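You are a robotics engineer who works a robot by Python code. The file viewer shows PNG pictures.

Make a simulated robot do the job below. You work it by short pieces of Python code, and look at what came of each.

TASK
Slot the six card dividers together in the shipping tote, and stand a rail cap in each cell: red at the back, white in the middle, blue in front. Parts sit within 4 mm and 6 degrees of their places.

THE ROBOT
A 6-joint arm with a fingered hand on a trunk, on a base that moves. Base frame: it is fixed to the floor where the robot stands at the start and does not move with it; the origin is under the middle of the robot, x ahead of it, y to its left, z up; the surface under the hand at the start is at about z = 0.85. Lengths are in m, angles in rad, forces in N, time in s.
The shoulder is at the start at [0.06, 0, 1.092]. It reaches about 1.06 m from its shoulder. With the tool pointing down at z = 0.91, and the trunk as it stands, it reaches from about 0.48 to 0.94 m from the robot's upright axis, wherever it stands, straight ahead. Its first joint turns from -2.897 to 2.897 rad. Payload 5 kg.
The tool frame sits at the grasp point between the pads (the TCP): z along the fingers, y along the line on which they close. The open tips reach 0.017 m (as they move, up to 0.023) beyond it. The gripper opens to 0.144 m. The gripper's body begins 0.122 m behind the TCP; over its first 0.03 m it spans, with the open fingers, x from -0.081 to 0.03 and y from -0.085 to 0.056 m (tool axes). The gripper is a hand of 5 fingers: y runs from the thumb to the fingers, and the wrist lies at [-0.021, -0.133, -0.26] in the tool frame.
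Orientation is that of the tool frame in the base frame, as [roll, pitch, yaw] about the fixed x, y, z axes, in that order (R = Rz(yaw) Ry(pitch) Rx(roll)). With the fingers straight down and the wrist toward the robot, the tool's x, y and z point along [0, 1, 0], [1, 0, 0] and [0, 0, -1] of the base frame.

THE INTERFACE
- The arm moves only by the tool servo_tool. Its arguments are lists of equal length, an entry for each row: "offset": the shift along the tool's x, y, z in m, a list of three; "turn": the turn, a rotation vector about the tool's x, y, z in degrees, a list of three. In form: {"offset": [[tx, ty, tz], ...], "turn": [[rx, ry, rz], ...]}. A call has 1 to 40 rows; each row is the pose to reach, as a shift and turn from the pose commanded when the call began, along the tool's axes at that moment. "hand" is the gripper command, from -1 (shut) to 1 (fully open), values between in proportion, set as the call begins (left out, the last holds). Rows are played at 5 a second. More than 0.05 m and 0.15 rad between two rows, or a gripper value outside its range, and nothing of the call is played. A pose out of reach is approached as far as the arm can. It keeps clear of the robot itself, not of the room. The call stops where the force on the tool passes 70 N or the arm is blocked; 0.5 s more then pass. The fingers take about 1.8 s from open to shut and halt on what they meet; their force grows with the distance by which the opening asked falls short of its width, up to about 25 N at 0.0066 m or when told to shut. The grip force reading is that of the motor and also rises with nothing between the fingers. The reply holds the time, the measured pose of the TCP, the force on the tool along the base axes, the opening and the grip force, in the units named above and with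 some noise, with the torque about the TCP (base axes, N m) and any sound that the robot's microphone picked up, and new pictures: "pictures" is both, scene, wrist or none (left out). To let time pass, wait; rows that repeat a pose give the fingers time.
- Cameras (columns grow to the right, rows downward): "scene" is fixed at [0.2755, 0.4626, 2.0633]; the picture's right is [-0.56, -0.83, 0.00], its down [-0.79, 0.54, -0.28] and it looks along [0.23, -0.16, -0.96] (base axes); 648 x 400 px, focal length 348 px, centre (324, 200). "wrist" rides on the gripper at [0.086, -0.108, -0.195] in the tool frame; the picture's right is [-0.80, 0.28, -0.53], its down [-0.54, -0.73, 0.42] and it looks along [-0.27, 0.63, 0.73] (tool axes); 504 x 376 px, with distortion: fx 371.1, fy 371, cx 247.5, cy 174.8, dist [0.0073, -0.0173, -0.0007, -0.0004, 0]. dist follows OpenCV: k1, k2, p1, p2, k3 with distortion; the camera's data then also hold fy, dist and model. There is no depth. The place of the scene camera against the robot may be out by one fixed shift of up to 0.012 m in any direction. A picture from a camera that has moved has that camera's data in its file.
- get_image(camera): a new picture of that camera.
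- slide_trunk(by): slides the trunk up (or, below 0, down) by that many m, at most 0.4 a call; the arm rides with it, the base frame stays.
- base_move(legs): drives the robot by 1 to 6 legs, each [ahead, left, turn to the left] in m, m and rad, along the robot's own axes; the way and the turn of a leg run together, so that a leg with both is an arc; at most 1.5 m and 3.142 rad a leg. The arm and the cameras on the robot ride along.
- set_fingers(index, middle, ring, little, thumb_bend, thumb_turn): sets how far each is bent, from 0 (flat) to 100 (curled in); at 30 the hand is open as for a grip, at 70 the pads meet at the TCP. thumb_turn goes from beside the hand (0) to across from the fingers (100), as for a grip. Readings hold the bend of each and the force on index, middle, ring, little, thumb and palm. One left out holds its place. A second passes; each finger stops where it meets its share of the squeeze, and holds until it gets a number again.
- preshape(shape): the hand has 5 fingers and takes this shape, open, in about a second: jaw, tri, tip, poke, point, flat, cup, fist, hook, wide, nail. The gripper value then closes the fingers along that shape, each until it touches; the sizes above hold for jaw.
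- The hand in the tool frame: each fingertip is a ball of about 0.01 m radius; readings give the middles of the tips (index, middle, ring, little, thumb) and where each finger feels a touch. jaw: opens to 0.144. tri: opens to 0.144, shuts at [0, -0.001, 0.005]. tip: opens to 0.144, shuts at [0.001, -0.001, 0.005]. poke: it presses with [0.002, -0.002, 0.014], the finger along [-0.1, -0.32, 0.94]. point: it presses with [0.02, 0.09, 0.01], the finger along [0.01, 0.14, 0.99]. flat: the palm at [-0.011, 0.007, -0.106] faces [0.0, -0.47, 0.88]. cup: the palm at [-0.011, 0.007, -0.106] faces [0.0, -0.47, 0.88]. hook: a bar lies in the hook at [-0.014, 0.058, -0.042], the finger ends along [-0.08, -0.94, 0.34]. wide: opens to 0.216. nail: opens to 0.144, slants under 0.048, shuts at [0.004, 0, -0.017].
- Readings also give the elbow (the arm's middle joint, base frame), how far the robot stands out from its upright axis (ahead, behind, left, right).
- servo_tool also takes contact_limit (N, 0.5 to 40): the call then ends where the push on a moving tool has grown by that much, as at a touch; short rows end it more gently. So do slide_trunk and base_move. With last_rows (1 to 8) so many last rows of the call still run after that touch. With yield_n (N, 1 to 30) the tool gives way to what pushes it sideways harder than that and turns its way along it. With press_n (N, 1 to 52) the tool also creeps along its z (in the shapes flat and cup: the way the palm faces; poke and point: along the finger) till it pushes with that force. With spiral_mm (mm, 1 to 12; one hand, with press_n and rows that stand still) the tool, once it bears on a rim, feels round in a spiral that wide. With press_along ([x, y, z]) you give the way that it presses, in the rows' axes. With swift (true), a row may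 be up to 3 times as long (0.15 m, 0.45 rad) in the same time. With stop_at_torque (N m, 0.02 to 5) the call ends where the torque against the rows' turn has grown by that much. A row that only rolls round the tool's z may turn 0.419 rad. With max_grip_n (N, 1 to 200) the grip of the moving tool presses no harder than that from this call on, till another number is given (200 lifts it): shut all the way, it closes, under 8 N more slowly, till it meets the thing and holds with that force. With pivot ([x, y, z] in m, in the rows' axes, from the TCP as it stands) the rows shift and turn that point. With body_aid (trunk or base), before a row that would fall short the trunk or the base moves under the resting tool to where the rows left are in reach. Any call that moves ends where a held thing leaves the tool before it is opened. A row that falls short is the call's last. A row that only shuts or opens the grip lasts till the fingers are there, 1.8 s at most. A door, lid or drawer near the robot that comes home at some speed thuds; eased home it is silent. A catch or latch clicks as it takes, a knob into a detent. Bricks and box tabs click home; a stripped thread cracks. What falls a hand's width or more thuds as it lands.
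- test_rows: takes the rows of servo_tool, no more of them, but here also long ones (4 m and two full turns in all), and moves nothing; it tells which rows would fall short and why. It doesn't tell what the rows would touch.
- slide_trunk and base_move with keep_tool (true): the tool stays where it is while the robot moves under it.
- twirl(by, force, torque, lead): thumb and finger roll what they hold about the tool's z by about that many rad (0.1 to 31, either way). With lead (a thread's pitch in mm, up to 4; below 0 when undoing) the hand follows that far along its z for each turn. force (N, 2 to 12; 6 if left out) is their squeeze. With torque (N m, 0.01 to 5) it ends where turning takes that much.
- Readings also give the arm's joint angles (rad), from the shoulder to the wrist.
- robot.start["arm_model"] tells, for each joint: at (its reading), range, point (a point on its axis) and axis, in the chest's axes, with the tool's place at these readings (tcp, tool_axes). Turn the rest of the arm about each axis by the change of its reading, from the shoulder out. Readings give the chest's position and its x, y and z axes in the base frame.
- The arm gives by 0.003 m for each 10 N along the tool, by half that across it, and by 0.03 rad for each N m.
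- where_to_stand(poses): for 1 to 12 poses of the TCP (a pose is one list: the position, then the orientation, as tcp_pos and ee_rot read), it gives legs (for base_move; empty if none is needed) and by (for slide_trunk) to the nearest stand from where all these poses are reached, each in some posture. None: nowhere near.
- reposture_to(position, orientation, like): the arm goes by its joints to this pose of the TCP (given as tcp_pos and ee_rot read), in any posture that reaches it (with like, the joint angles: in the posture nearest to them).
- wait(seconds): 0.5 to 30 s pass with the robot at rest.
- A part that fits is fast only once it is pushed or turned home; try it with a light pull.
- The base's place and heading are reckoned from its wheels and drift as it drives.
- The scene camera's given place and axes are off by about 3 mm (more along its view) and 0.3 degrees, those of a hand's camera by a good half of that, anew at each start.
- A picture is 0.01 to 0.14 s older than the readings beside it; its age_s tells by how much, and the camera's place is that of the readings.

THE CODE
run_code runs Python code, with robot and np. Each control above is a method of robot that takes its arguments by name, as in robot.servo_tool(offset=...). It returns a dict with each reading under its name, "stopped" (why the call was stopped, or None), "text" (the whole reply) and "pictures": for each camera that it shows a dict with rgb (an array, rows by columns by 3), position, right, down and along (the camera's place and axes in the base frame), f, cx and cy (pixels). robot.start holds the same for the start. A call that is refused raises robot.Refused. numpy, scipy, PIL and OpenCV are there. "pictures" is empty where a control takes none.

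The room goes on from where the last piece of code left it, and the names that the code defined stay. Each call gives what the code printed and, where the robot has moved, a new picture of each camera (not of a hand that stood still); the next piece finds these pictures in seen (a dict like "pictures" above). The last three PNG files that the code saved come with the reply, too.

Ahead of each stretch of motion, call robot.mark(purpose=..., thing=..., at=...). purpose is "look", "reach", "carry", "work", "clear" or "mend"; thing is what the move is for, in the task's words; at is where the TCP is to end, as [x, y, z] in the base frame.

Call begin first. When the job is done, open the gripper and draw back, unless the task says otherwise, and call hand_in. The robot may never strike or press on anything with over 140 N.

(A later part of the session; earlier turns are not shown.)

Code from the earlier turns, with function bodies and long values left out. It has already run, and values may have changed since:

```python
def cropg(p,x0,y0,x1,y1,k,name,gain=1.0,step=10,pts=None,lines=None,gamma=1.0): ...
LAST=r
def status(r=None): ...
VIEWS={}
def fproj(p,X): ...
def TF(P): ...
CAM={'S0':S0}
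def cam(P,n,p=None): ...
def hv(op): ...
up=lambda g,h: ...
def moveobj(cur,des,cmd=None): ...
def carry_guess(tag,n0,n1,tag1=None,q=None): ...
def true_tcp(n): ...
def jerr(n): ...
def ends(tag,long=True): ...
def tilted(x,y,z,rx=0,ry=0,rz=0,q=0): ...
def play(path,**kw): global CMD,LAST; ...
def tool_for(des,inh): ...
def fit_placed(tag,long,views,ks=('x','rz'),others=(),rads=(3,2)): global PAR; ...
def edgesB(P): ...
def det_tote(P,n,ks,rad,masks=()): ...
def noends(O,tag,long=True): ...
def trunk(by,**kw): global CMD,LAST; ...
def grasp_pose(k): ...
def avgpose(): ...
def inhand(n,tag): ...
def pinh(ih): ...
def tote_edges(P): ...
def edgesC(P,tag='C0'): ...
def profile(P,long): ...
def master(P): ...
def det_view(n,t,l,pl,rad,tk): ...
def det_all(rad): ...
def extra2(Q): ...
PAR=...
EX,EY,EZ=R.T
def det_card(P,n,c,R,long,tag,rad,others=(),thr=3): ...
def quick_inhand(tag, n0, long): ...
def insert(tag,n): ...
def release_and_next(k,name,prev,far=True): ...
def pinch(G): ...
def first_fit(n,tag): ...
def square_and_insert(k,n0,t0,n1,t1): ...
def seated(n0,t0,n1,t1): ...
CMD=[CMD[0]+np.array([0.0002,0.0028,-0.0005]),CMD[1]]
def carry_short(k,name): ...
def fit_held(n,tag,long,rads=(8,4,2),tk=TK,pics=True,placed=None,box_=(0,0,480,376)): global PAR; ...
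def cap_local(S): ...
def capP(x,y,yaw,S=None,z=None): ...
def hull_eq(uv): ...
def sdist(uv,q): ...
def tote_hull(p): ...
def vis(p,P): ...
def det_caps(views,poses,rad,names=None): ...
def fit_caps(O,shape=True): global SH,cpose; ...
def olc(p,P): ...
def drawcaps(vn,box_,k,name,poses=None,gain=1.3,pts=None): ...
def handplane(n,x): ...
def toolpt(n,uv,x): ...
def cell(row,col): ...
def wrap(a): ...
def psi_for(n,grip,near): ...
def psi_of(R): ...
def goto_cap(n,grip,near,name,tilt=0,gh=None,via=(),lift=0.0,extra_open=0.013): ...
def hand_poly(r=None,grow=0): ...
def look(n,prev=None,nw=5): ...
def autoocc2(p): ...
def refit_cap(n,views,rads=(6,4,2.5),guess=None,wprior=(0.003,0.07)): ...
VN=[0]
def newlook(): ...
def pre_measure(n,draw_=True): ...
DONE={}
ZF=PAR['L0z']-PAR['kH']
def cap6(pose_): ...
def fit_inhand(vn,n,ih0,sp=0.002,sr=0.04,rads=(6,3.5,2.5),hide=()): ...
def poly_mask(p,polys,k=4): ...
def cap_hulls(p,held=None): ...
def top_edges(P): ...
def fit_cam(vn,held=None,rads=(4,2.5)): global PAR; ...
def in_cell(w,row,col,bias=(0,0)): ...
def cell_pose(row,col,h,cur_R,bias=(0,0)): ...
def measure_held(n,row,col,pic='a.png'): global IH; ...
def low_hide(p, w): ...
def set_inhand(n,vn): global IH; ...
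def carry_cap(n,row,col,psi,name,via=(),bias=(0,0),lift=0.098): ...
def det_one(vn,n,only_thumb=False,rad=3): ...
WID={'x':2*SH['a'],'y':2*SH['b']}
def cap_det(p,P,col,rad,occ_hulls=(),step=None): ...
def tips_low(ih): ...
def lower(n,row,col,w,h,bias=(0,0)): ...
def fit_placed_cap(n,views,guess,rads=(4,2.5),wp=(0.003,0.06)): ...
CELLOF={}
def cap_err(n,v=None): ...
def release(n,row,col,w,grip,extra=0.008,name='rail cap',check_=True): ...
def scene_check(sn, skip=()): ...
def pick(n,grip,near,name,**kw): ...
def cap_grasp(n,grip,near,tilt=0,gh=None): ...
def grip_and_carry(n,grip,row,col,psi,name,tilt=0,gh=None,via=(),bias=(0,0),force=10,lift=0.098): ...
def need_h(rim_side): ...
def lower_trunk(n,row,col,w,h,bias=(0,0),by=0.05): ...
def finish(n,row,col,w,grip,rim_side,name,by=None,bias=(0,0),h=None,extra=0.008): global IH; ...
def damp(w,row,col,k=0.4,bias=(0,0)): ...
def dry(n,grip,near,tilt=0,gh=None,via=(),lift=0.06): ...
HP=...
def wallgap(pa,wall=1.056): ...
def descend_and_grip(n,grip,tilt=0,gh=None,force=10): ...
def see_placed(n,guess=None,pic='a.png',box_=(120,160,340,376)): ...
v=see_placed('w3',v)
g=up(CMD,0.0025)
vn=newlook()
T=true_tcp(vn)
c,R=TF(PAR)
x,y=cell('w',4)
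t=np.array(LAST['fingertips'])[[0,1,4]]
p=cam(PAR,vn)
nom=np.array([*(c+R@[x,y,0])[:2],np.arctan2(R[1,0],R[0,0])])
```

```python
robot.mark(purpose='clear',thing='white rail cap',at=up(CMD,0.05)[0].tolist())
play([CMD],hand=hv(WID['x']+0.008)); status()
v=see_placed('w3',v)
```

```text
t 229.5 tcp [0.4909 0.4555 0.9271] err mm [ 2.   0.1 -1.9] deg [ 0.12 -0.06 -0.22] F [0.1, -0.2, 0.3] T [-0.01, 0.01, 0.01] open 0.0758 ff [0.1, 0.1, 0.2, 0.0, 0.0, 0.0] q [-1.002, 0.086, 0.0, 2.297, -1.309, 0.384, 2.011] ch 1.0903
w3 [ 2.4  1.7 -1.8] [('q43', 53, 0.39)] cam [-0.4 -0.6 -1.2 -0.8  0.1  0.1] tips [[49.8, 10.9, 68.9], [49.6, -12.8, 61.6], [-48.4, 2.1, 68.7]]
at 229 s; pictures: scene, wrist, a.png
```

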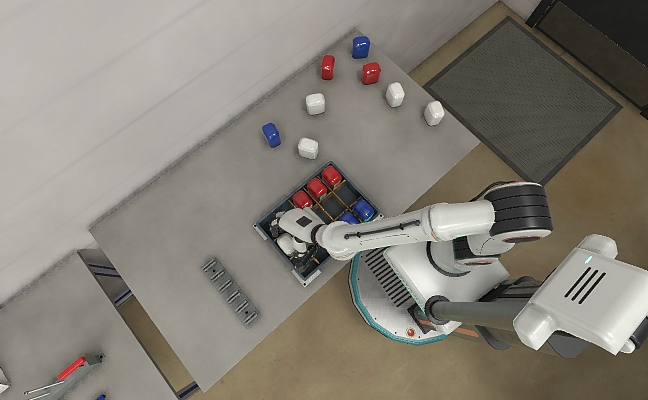

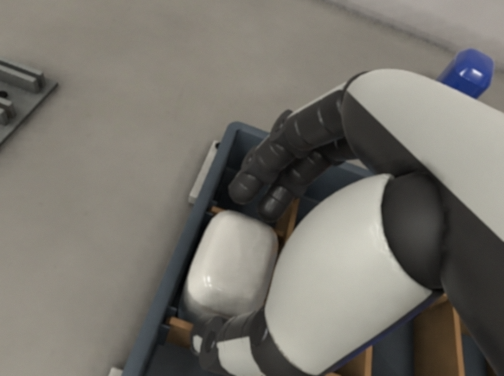

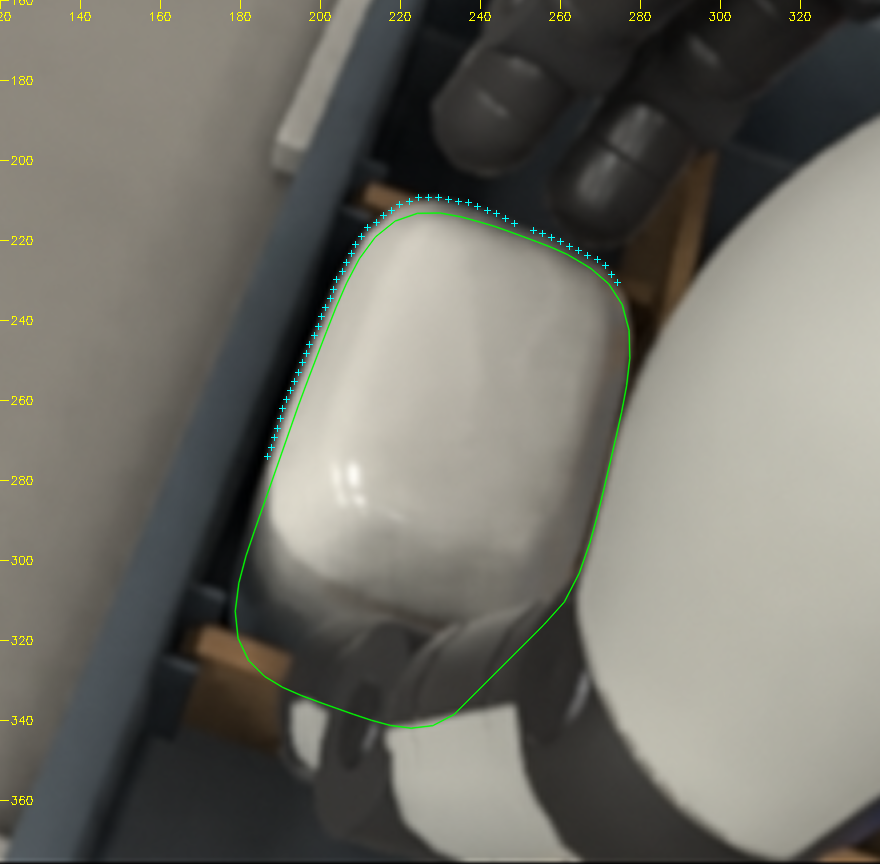

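```python
DONE['w3']=v-np.r_[(0.0012*EX+0.0009*EY)[:2],0]
ok=pick('r4','y',-21,'red rail cap',lift=0.06); print(ok)
```

```text
rows 21 ok | min [-1.   -0.12  1.47 -1.19  0.38 -0.01] max [ 0.28  0.56  2.32 -0.16  0.56  1.87  0.  ] step [0.1  0.07 0.1  0.16 0.05 0.2 ]
t 234.9 tcp [ 0.8814 -0.1748  0.954 ] err mm [ 1.7 -1.6 -1. ] deg [-0.1   0.07 -0.06] F [0.9, 1.1, 0.7] T [0.0, -0.02, 0.04] open 0.0622 ff [0.1, 0.0, 0.1, 0.0, 0.0, 0.1] q [0.276, 0.565, 0.0, 1.484, -0.23, 0.52, 0.009] ch 1.0915
r4 shift mm [-0.4 -0.2] deg -1.9 [('q44', 87, 0.48), ('q44_s', 41, 0.19)]
doubt: [] | placed by scene:  b3[0.4 0.4 0.9] b1[ 0.  -1.1  2.2] b4[ 0.3 -1.7  2.4] r3[ 0.4 -0.7  0.5] r1[0.2 0.9 2.2] r2[-1.1  1.6  1.6] w3[2.1 0.2 2.7]
True
at 235 s; pictures: scene, wrist, a.png
```

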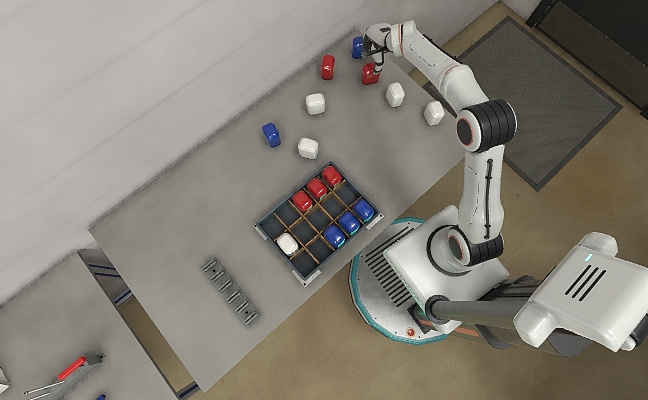

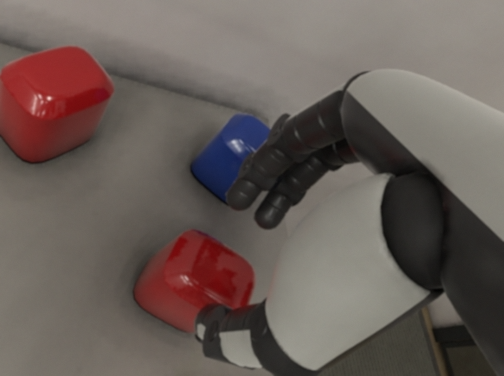

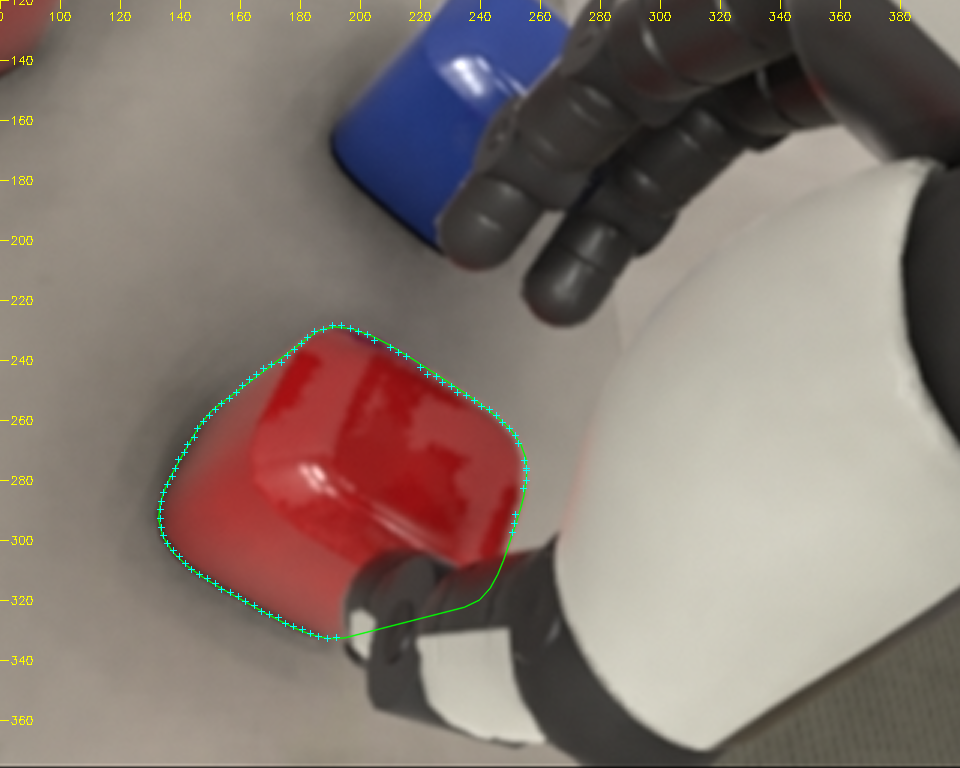

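```python
w=grip_and_carry('r4','y','r',4,-82.6,'red rail cap')
```

```text
grasp err [-0.6  0.5  0.8]
t 237.9 tcp [ 0.8772 -0.1735  0.921 ] err mm [-0.5 -1.3 -1. ] deg [ 0.17 -0.03  0.04] F [0.1, -0.7, 1.0] T [-0.01, -0.04, 0.0] open 0.0426 ff [4.9, 5.8, 0.0, 0.0, 10.3, 0.0] q [0.271, 0.597, 0.0, 1.518, -0.276, 0.449, 0.122] ch 1.0915
[[0.0127, 0.0302, 0.006], [-0.0129, 0.0306, 0.0053], [-0.0356, -0.009, -0.087], [-0.0507, -0.0095, -0.0954], [0.0002, -0.035, 0.0042]] 10.5 ['touch: [[0.0118, 0.0225, 0.0062], [-0.0121, 0.0231, 0.0065], -, -, [0.0002, -0.0262, 0.0051]]']
on grip, cap moved [-1.6  0.6  0.1] [('q45', 75, 0.39)]
foot in tool [-0.4 -1.8 68.1]
tip bottoms above foot [52.9 53.6 54.8]
rows 22 ok | min [-1.01  0.22  1.03 -1.3   0.48  0.03] max [ 0.27  0.78  1.8  -0.28  2.36  1.63  0.  ] step [0.09 0.08 0.13 0.15 0.14 0.24]
t 243.5 tcp [0.5731 0.4627 0.9861] err mm [ 3.2 -2.5 -1.9] deg [ 0.2  -0.15  0.1 ] F [1.1, 0.3, 0.8] T [-0.01, 0.03, -0.03] open 0.0421 ff [4.7, 5.7, 0.0, 0.0, 10.2, 0.0] q [-1.004, 0.763, 0.0, 1.077, -1.222, 2.255, 1.642] ch 1.0915
cell err [x y h yaw tx ty] [ 1.4 -0.4 60.4 -1.   0.4 -0.1] | in-hand change mm [ 1.  -0.3 -0.4] deg [ 0.2 -0.4  1. ] n 92 rms 0.43 | cam [-0.9  2.   0.4  1.3  3.8  0.7] med 0.47 10
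at 244 s; pictures: scene, wrist, a.png
```

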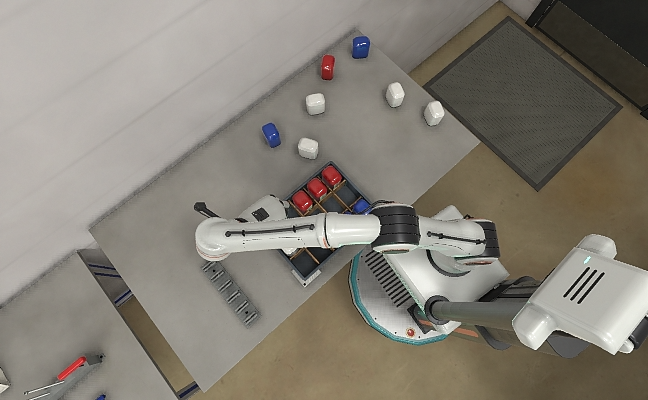

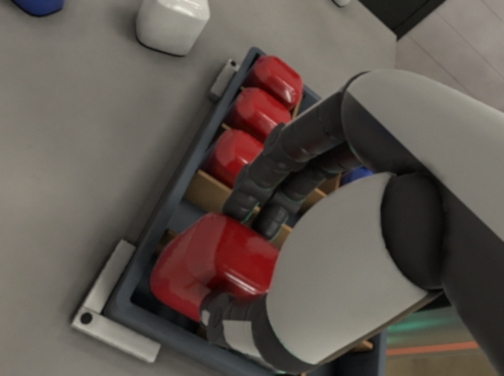

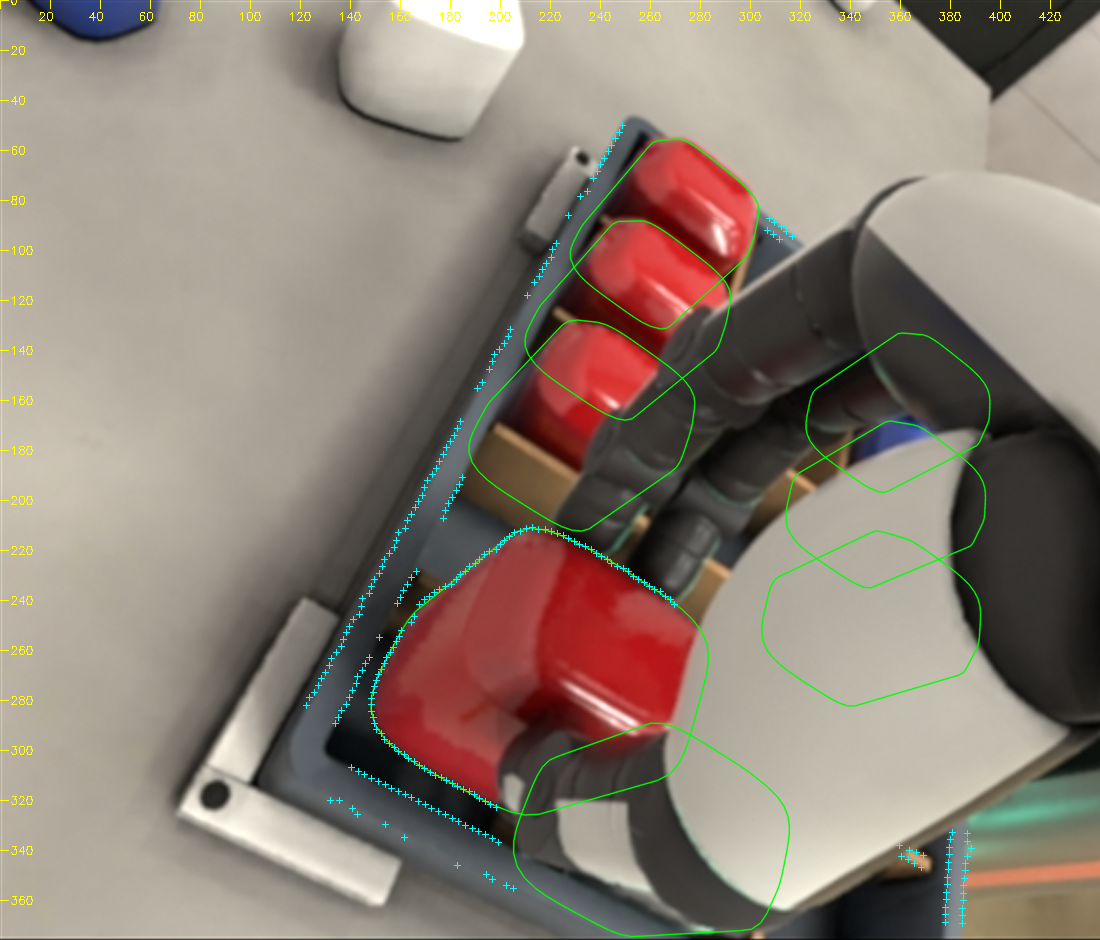

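```python
ok=finish('r4','r',4,damp(w,'r',4),'y','t','red rail cap'); print(ok)
```

```text
h 1.9
t 245.2 tcp [0.5683 0.4655 0.9285] err mm [-0.4  0.1 -1. ] deg [-0.19 -0.1   0.1 ] F [0.0, -0.1, -0.4] T [0.01, 0.0, -0.04] open 0.0412 ff [4.1, 5.4, 0.0, 0.0, 9.5, 0.0] q [-1.014, 0.805, 0.0, 1.154, -1.122, 2.084, 1.789] ch 1.0915
cell err [x y h yaw tx ty] [-1.4 -0.4  2.4  0.6  0.3  0.3] | in-hand change mm [-0.1 -0.2  0.1] deg [-0.1 -0.2 -0.6] n 37 rms 0.39 | cam [-0.7 -0.7  2.6 -0.5  1.4 -0.3] med 0.32 9
rigid: [-1.2 -0.5  2.5 -0.   0.   0.2]
[] 0.0566 [0.0, 0.0, 0.0, 0.0, 0.0, 0.1]
r4 settled [ 0.1 -0.4  0.8] [('q48', 35, 0.34)]
True
at 247 s; pictures: scene, wrist, b.png, a.png
```

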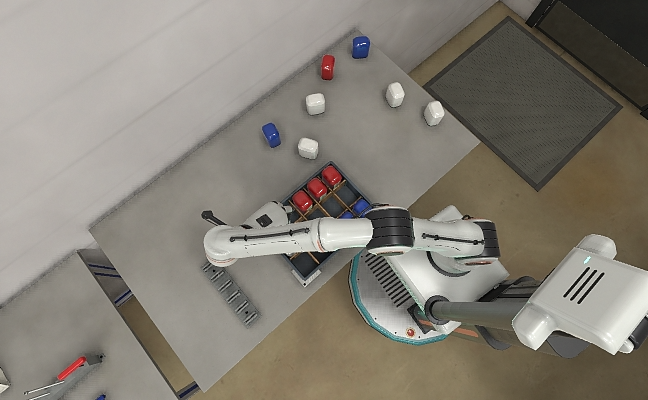

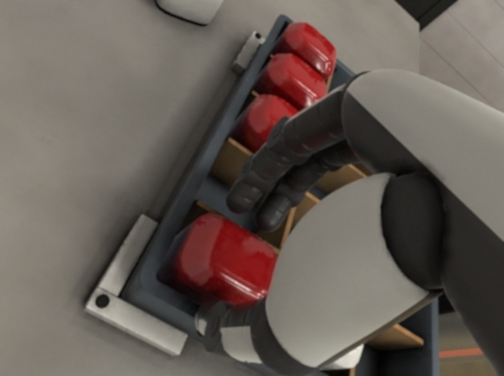

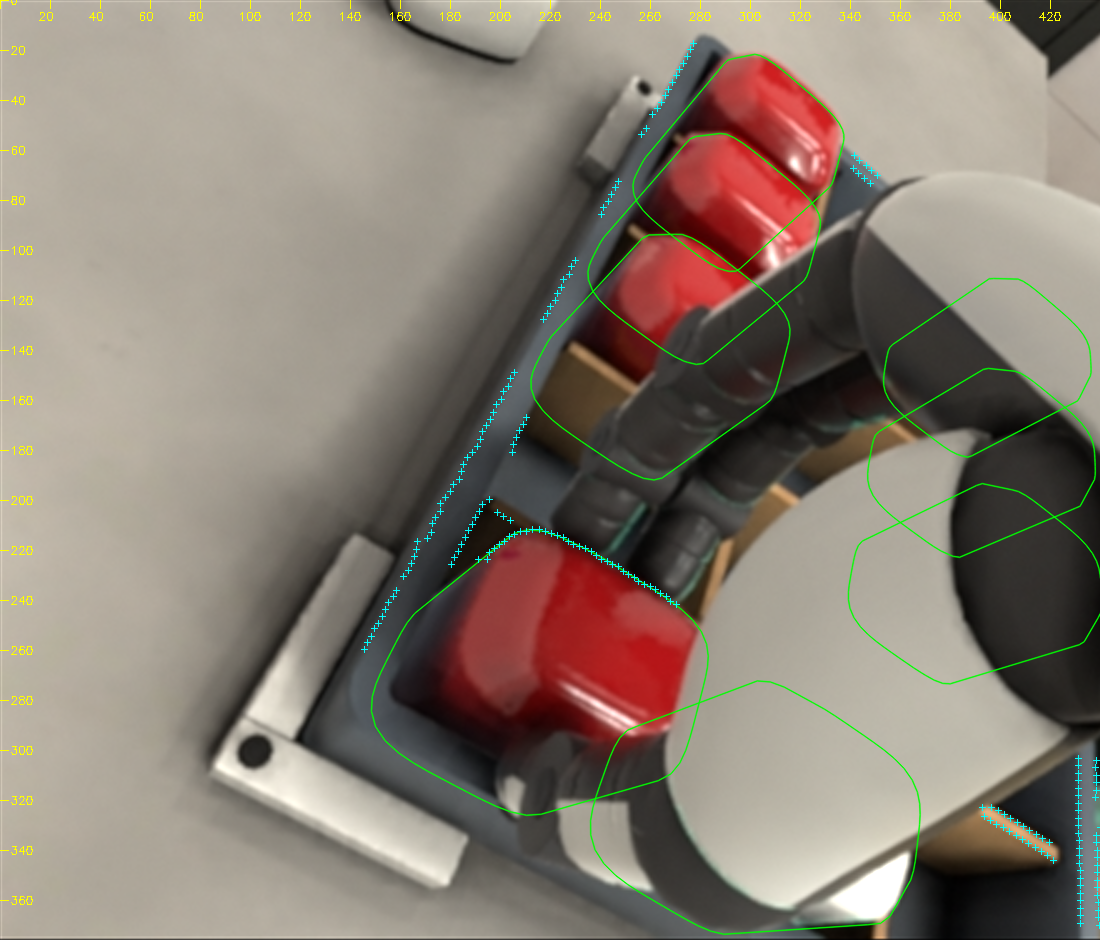

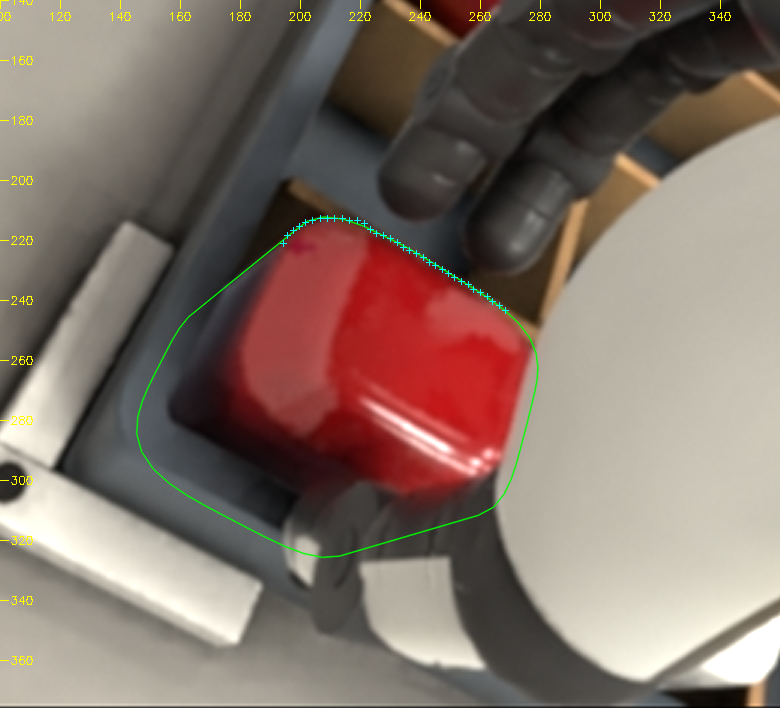

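```python
p=cam(PAR,'q44'); cropg(p,200,60,400,260,5,'a.png',gain=1.8,step=10)
pa=dry('b5','y',-29); G=cap_grasp('b5','y',-29); print(wallgap(pa+[G]))
```

```text
rows 23 ok | min [-1.01  0.42  0.7  -1.19  0.82  0.07] max [ 0.26  1.02  1.63 -0.43  2.2   1.75  0.  ] step [0.08 0.1  0.17 0.1  0.13 0.18]
[[-1.01  0.79  1.14 -1.14  2.12  1.75  0.  ]
 [-1.01  0.77  1.11 -1.19  2.2   1.68  0.  ]
 [-0.97  0.7   1.19 -1.19  2.14  1.65  0.  ]
 [-0.91  0.63  1.3  -1.16  2.01  1.65  0.  ]
 [-0.85  0.57  1.39 -1.15  1.89  1.64  0.  ]
 [-0.78  0.52  1.47 -1.14  1.78  1.62  0.  ]
 [-0.71  0.49  1.53 -1.13  1.68  1.59  0.  ]
 [-0.64  0.45  1.57 -1.12  1.57  1.55  0.  ]
 [-0.57  0.43  1.61 -1.11  1.47  1.5   0.  ]
 [-0.49  0.42  1.63 -1.1   1.37  1.45  0.  ]
 [-0.41  0.42  1.63 -1.09  1.28  1.39  0.  ]
 [-0.33  0.43  1.62 -1.07  1.18  1.32  0.  ]
 [-0.25  0.44  1.6  -1.04  1.09  1.24  0.  ]
 [-0.17  0.47  1.56 -1.    1.01  1.15  0.  ]
 [-0.1   0.51  1.51 -0.94  0.94  1.04  0.  ]
 [-0.03  0.55  1.44 -0.87  0.88  0.91  0.  ]
 [ 0.04  0.61  1.34 -0.79  0.84  0.76  0.  ]
 [ 0.11  0.68  1.23 -0.7   0.82  0.6   0.  ]
 [ 0.16  0.77  1.09 -0.6   0.83  0.41  0.  ]
 [ 0.21  0.87  0.92 -0.51  0.88  0.24  0.  ]
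 [ 0.25  0.96  0.76 -0.46  0.93  0.11  0.  ]
 [ 0.26  1.02  0.7  -0.44  0.94  0.07  0.  ]
 [ 0.26  1.02  0.71 -0.43  0.91  0.08  0.  ]
 [ 0.26  1.04  0.76 -0.43  0.83  0.12  0.  ]]
(array([320., 320., 310., 297., 285., 272., 260., 248., 236., 224., 208., 187., 166., 145., 125., 104.,  84.,  64.,  44.,  26.,  13.,   7.,   7.,   7.]), array([0, 0, 0, 0, 0, 0, 0, 0, 0, 0, 5, 5, 5, 5, 5, 5, 5, 5, 5, 5, 5, 5, 5, 5]))
at 247 s; pictures: scene, wrist, a.png
```

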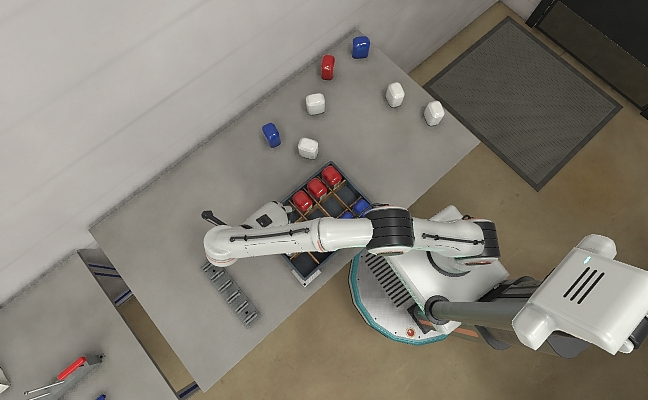

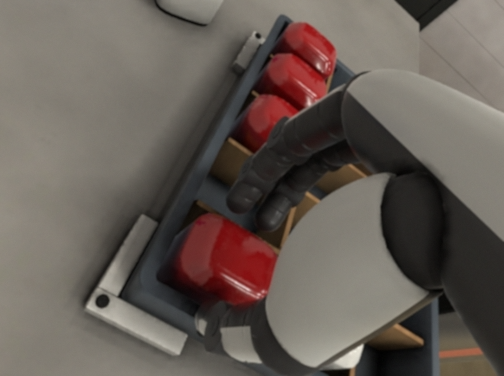

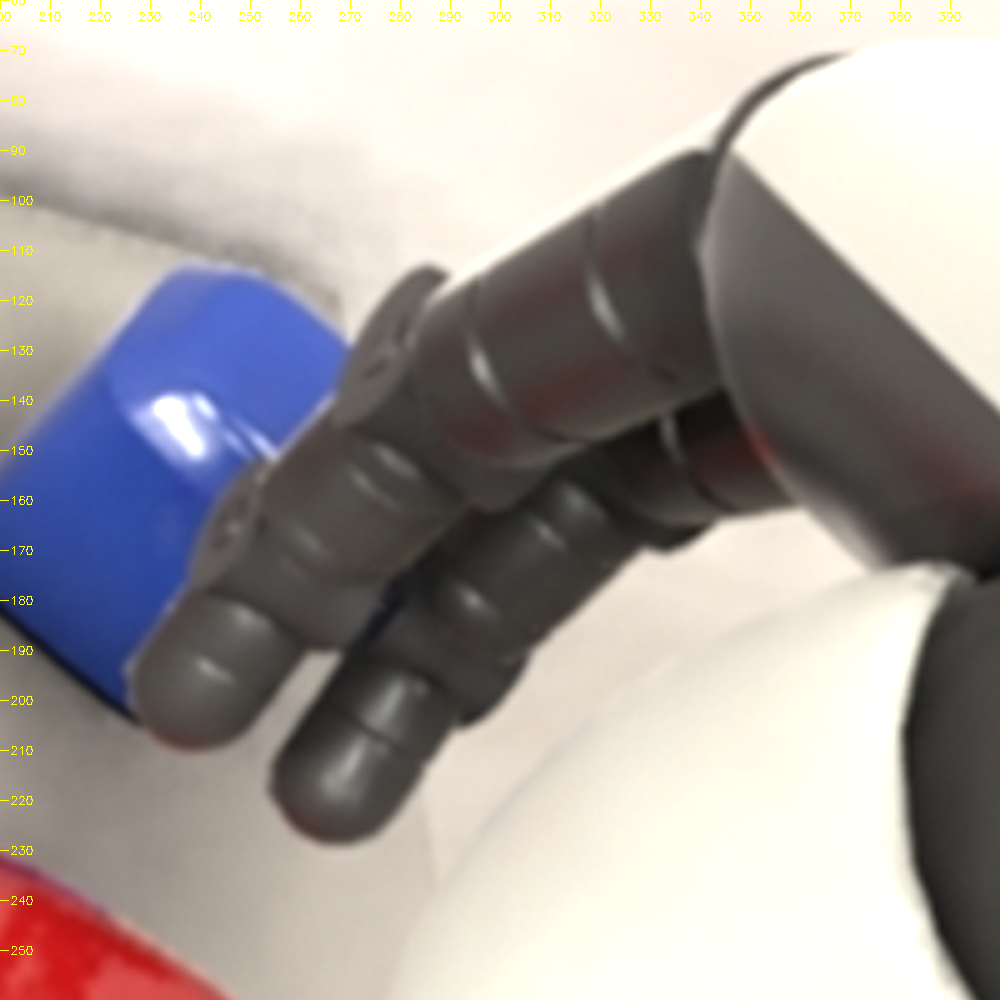

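```python
print(VIEWS['q44']['r']['fingertips'])
print('tip',toolpt('q44',np.array([[239,197.]]),0.012))
for x in (0.023,0.026,0.029): print('DIP disc',x,toolpt('q44',np.array([[246,165.]]),x),'PIP disc',toolpt('q44',np.array([[278,128.]]),x+0.003),'PIP top',toolpt('q44',np.array([[286,113.]]),x+0.003))
print(VIEWS['q30']['r']['fingertips'])
p=cam(PAR,'q30'); cropg(p,200,60,400,260,5,'a.png',gain=1.8,step=10)
```

```text
[[0.0135, 0.0407, 0.006], [-0.0119, 0.0413, 0.0061], [-0.0347, -0.0098, -0.0785], [-0.0516, -0.0124, -0.0874], [0.0004, -0.0433, 0.004]]
tip [12.  46.1 10.9]
DIP disc 0.023 [23.  57.7 -8.8] PIP disc [ 26.   63.6 -47.6] PIP top [ 26.   75.1 -51.7]
DIP disc 0.026 [ 26.   49.9 -17.5] PIP disc [ 29.   55.2 -54.8] PIP top [ 29.   66.1 -58.6]
DIP disc 0.029 [ 29.   42.2 -26.1] PIP disc [ 32.   46.8 -62. ] PIP top [ 32.   57.2 -65.6]
[[0.012, 0.0502, 0.0067], [-0.0112, 0.0504, 0.0048], [-0.0344, -0.0102, -0.0787], [-0.0517, -0.0125, -0.0873], [-0.0002, -0.0516, 0.0048]]
at 247 s; pictures: a.png
```

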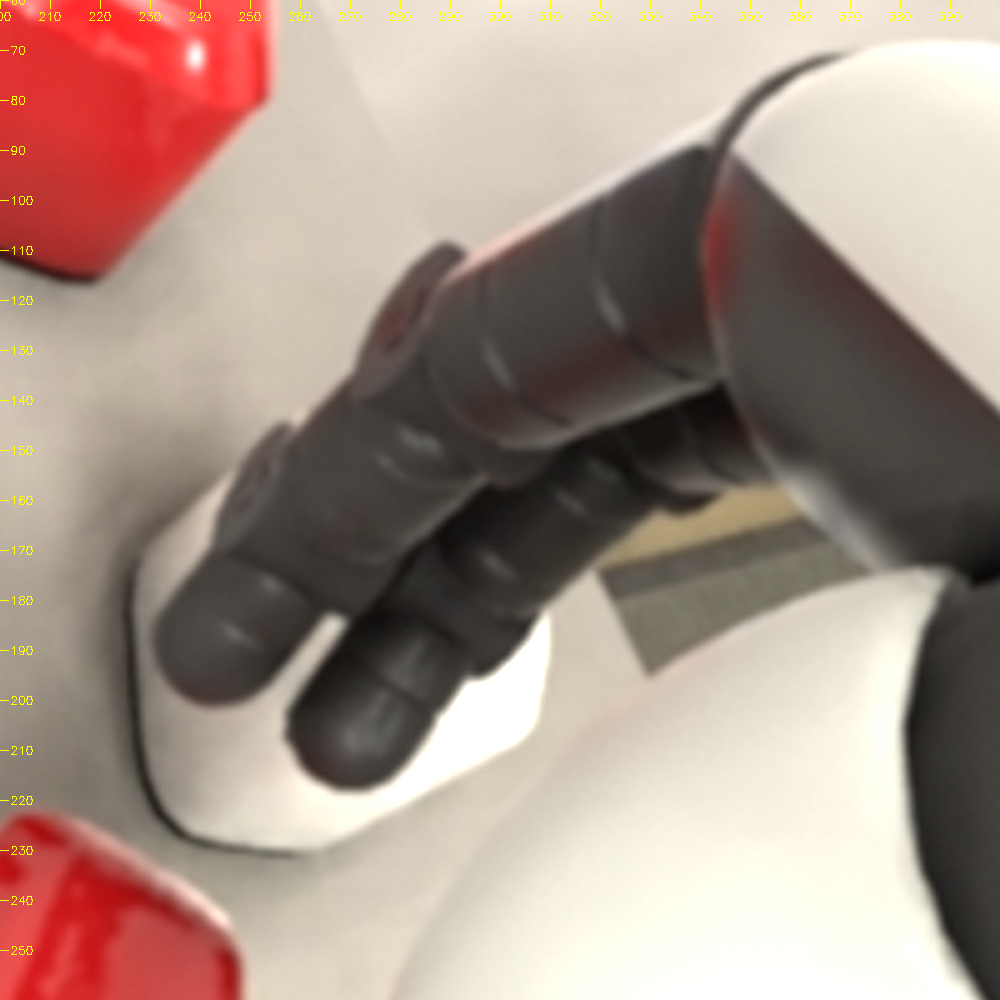

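```python
HP[5]=[0.018,0.062,-0.052,0.013]; HP[6]=[-0.008,0.062,-0.052,0.013]
ok=pick('b5','y',-29,'blue rail cap',lift=0.06); print(ok)
```

```text
rows 23 ok | min [-1.01  0.42  0.7  -1.19  0.82  0.07] max [ 0.26  1.02  1.63 -0.43  2.2   1.75  0.  ] step [0.08 0.1  0.17 0.1  0.13 0.18]
t 252.7 tcp [ 1.0014 -0.2124  0.9546] err mm [ 0.6 -0.4 -0.4] deg [-0.12 -0.1   0.12] F [-0.5, -0.1, -0.5] T [0.03, 0.0, 0.02] open 0.0625 ff [0.1, 0.0, 0.0, 0.1, 0.0, 0.0] q [0.257, 1.0, 0.0, 0.747, -0.435, 0.892, 0.093] ch 1.0905
b5 shift mm [-1.2  0.8] deg -0.7 [('q49', 82, 0.53), ('q49_s', 35, 0.38)]
doubt: [] | placed by scene:  b3[0.4 0.3 1. ] b1[-0.  -1.1  1.7] b4[ 0.3 -1.7  2.6] r3[ 0.4 -0.6  0.1] r1[0.5 1.  3. ] r2[-1.1  1.6  1.6] w3[1.9 0.3 2.7] r4[-1.4  1.4  2.9]
True
at 253 s; pictures: scene, wrist, a.png
```

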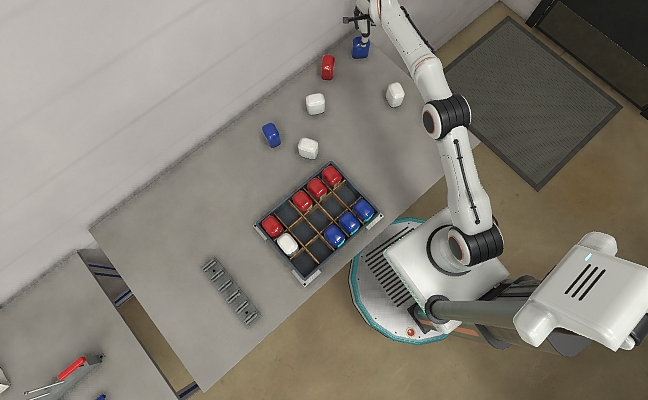

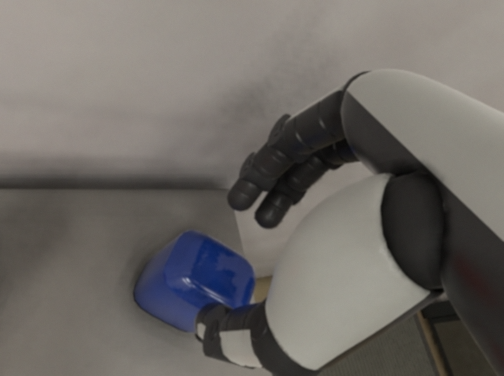

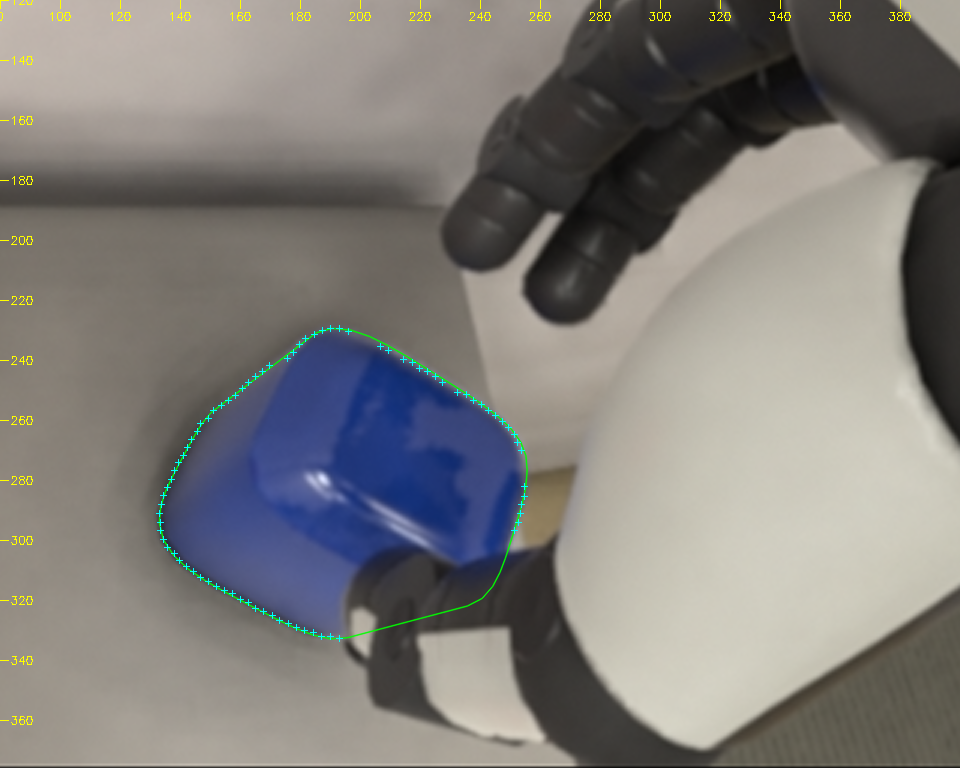

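```python
w=grip_and_carry('b5','y','b',4,-82.6,'blue rail cap')
```

```text
grasp err [ 1.6 -0.5 -1.7]
t 255.7 tcp [ 1.0011 -0.2119  0.9197] err mm [ 2.1 -1.  -2.1] deg [-0.02 -0.16  0.04] F [-0.9, -0.9, 2.0] T [0.0, 0.0, 0.01] open 0.0436 ff [5.8, 4.3, 0.0, 0.1, 10.0, 0.0] q [0.253, 1.019, 0.0, 0.798, -0.443, 0.817, 0.162] ch 1.0905
[[0.012, 0.0305, 0.0065], [-0.0114, 0.0318, 0.0053], [-0.0348, -0.0094, -0.0886], [-0.0509, -0.0095, -0.0972], [-0.0003, -0.0344, 0.0036]] 10.1 ['touch: [[0.0117, 0.0234, 0.0057], [-0.0121, 0.0242, 0.005], -, -, [0.0005, -0.0261, 0.0036]]']
on grip, cap moved [ 1.4 -0.9  0.8] [('q50', 77, 0.6)]
foot in tool [-0.7 -1.5 65.9]
tip bottoms above foot [50.3 51.5 53.1]
rows 26 ok | min [-1.22  0.17  0.66 -1.12  0.85  0.05] max [ 0.25  1.    1.88 -0.45  2.23  1.97  0.  ] step [0.09 0.16 0.24 0.09 0.11 0.18]
t 262.0 tcp [0.4095 0.4417 0.9839] err mm [ 0.7 -3.3 -1.9] deg [ 0.02 -0.14  0.03] F [0.0, 0.8, 0.0] T [0.03, 0.01, -0.01] open 0.044 ff [5.8, 4.1, 0.1, 0.1, 9.9, 0.0] q [-1.215, 0.496, 0.0, 1.515, -1.018, 2.128, 1.981] ch 1.0915
cell err [x y h yaw tx ty] [ 0.2 -0.9 60.9 -0.5  0.9 -0.8] | in-hand change mm [ 1.1  0.  -0.9] deg [ 1.  -1.5  0.2] n 79 rms 0.53 | cam [ 1.   1.8  0.5  1.4 -1.6 10.3] med 0.43 30
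at 262 s; pictures: scene, wrist, a.png
```

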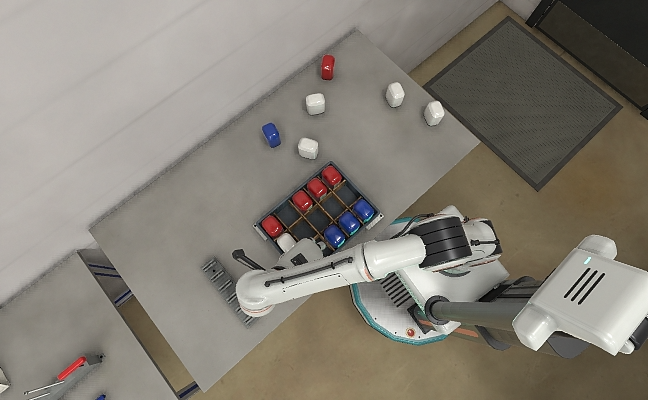

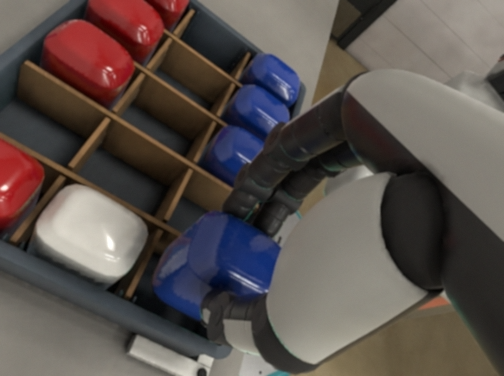

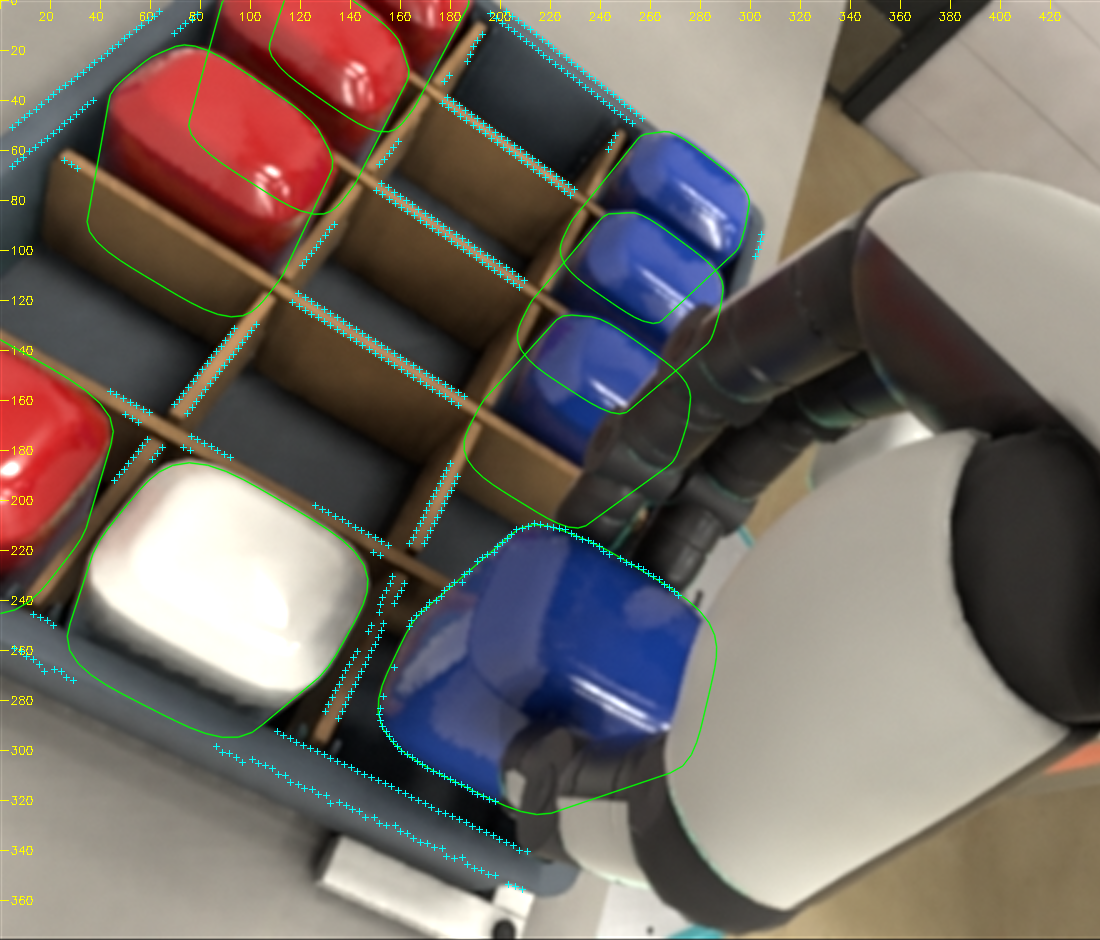

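```python
vq='q%d'%VN[0]
v,O,info=fit_placed_cap('w3',[vq],DONE['w3'],(4,2.5),(0.004,0.05)); print(cap_err('w3',v),info, np.mean(sdist(fproj(cam(PAR,vq),capP(*v,z=ZF)),O[0][1])))
ok=finish('b5','b',4,damp(w,'b',4),'y','t','blue rail cap'); print(ok)
```

```text
[ 1.4 -0.2 -1.5] [('q51', 84, 0.96)] 0.6765788044247134
h 4.5
t 263.7 tcp [0.4079 0.4461 0.9275] err mm [-0.1  0.1 -1.9] deg [ 0.09  0.03 -0.04] F [-0.4, -1.3, 0.1] T [0.0, 0.02, 0.01] open 0.044 ff [5.8, 4.1, 0.0, 0.1, 9.8, 0.0] q [-1.227, 0.569, 0.0, 1.553, -0.942, 1.977, 2.107] ch 1.0915
cell err [x y h yaw tx ty] [-0.3  0.8  4.7  0.3  0.6 -0. ] | in-hand change mm [-0.2  0.1 -0.1] deg [-0.1 -0.3 -0.2] n 33 rms 0.55 | cam [ 0.4  0.9  1.2  1.7 -1.5  5. ] med 0.39 27
rigid: [-0.   0.9  4.7  0.1  0.3 -0.1]
[] 0.0567 [0.1, 0.0, 0.0, 0.0, 0.0, 0.0]
b5 settled [-1.5  0.3 -0.9] [('q53', 33, 0.43)]
True
at 265 s; pictures: scene, wrist, b.png, a.png
```

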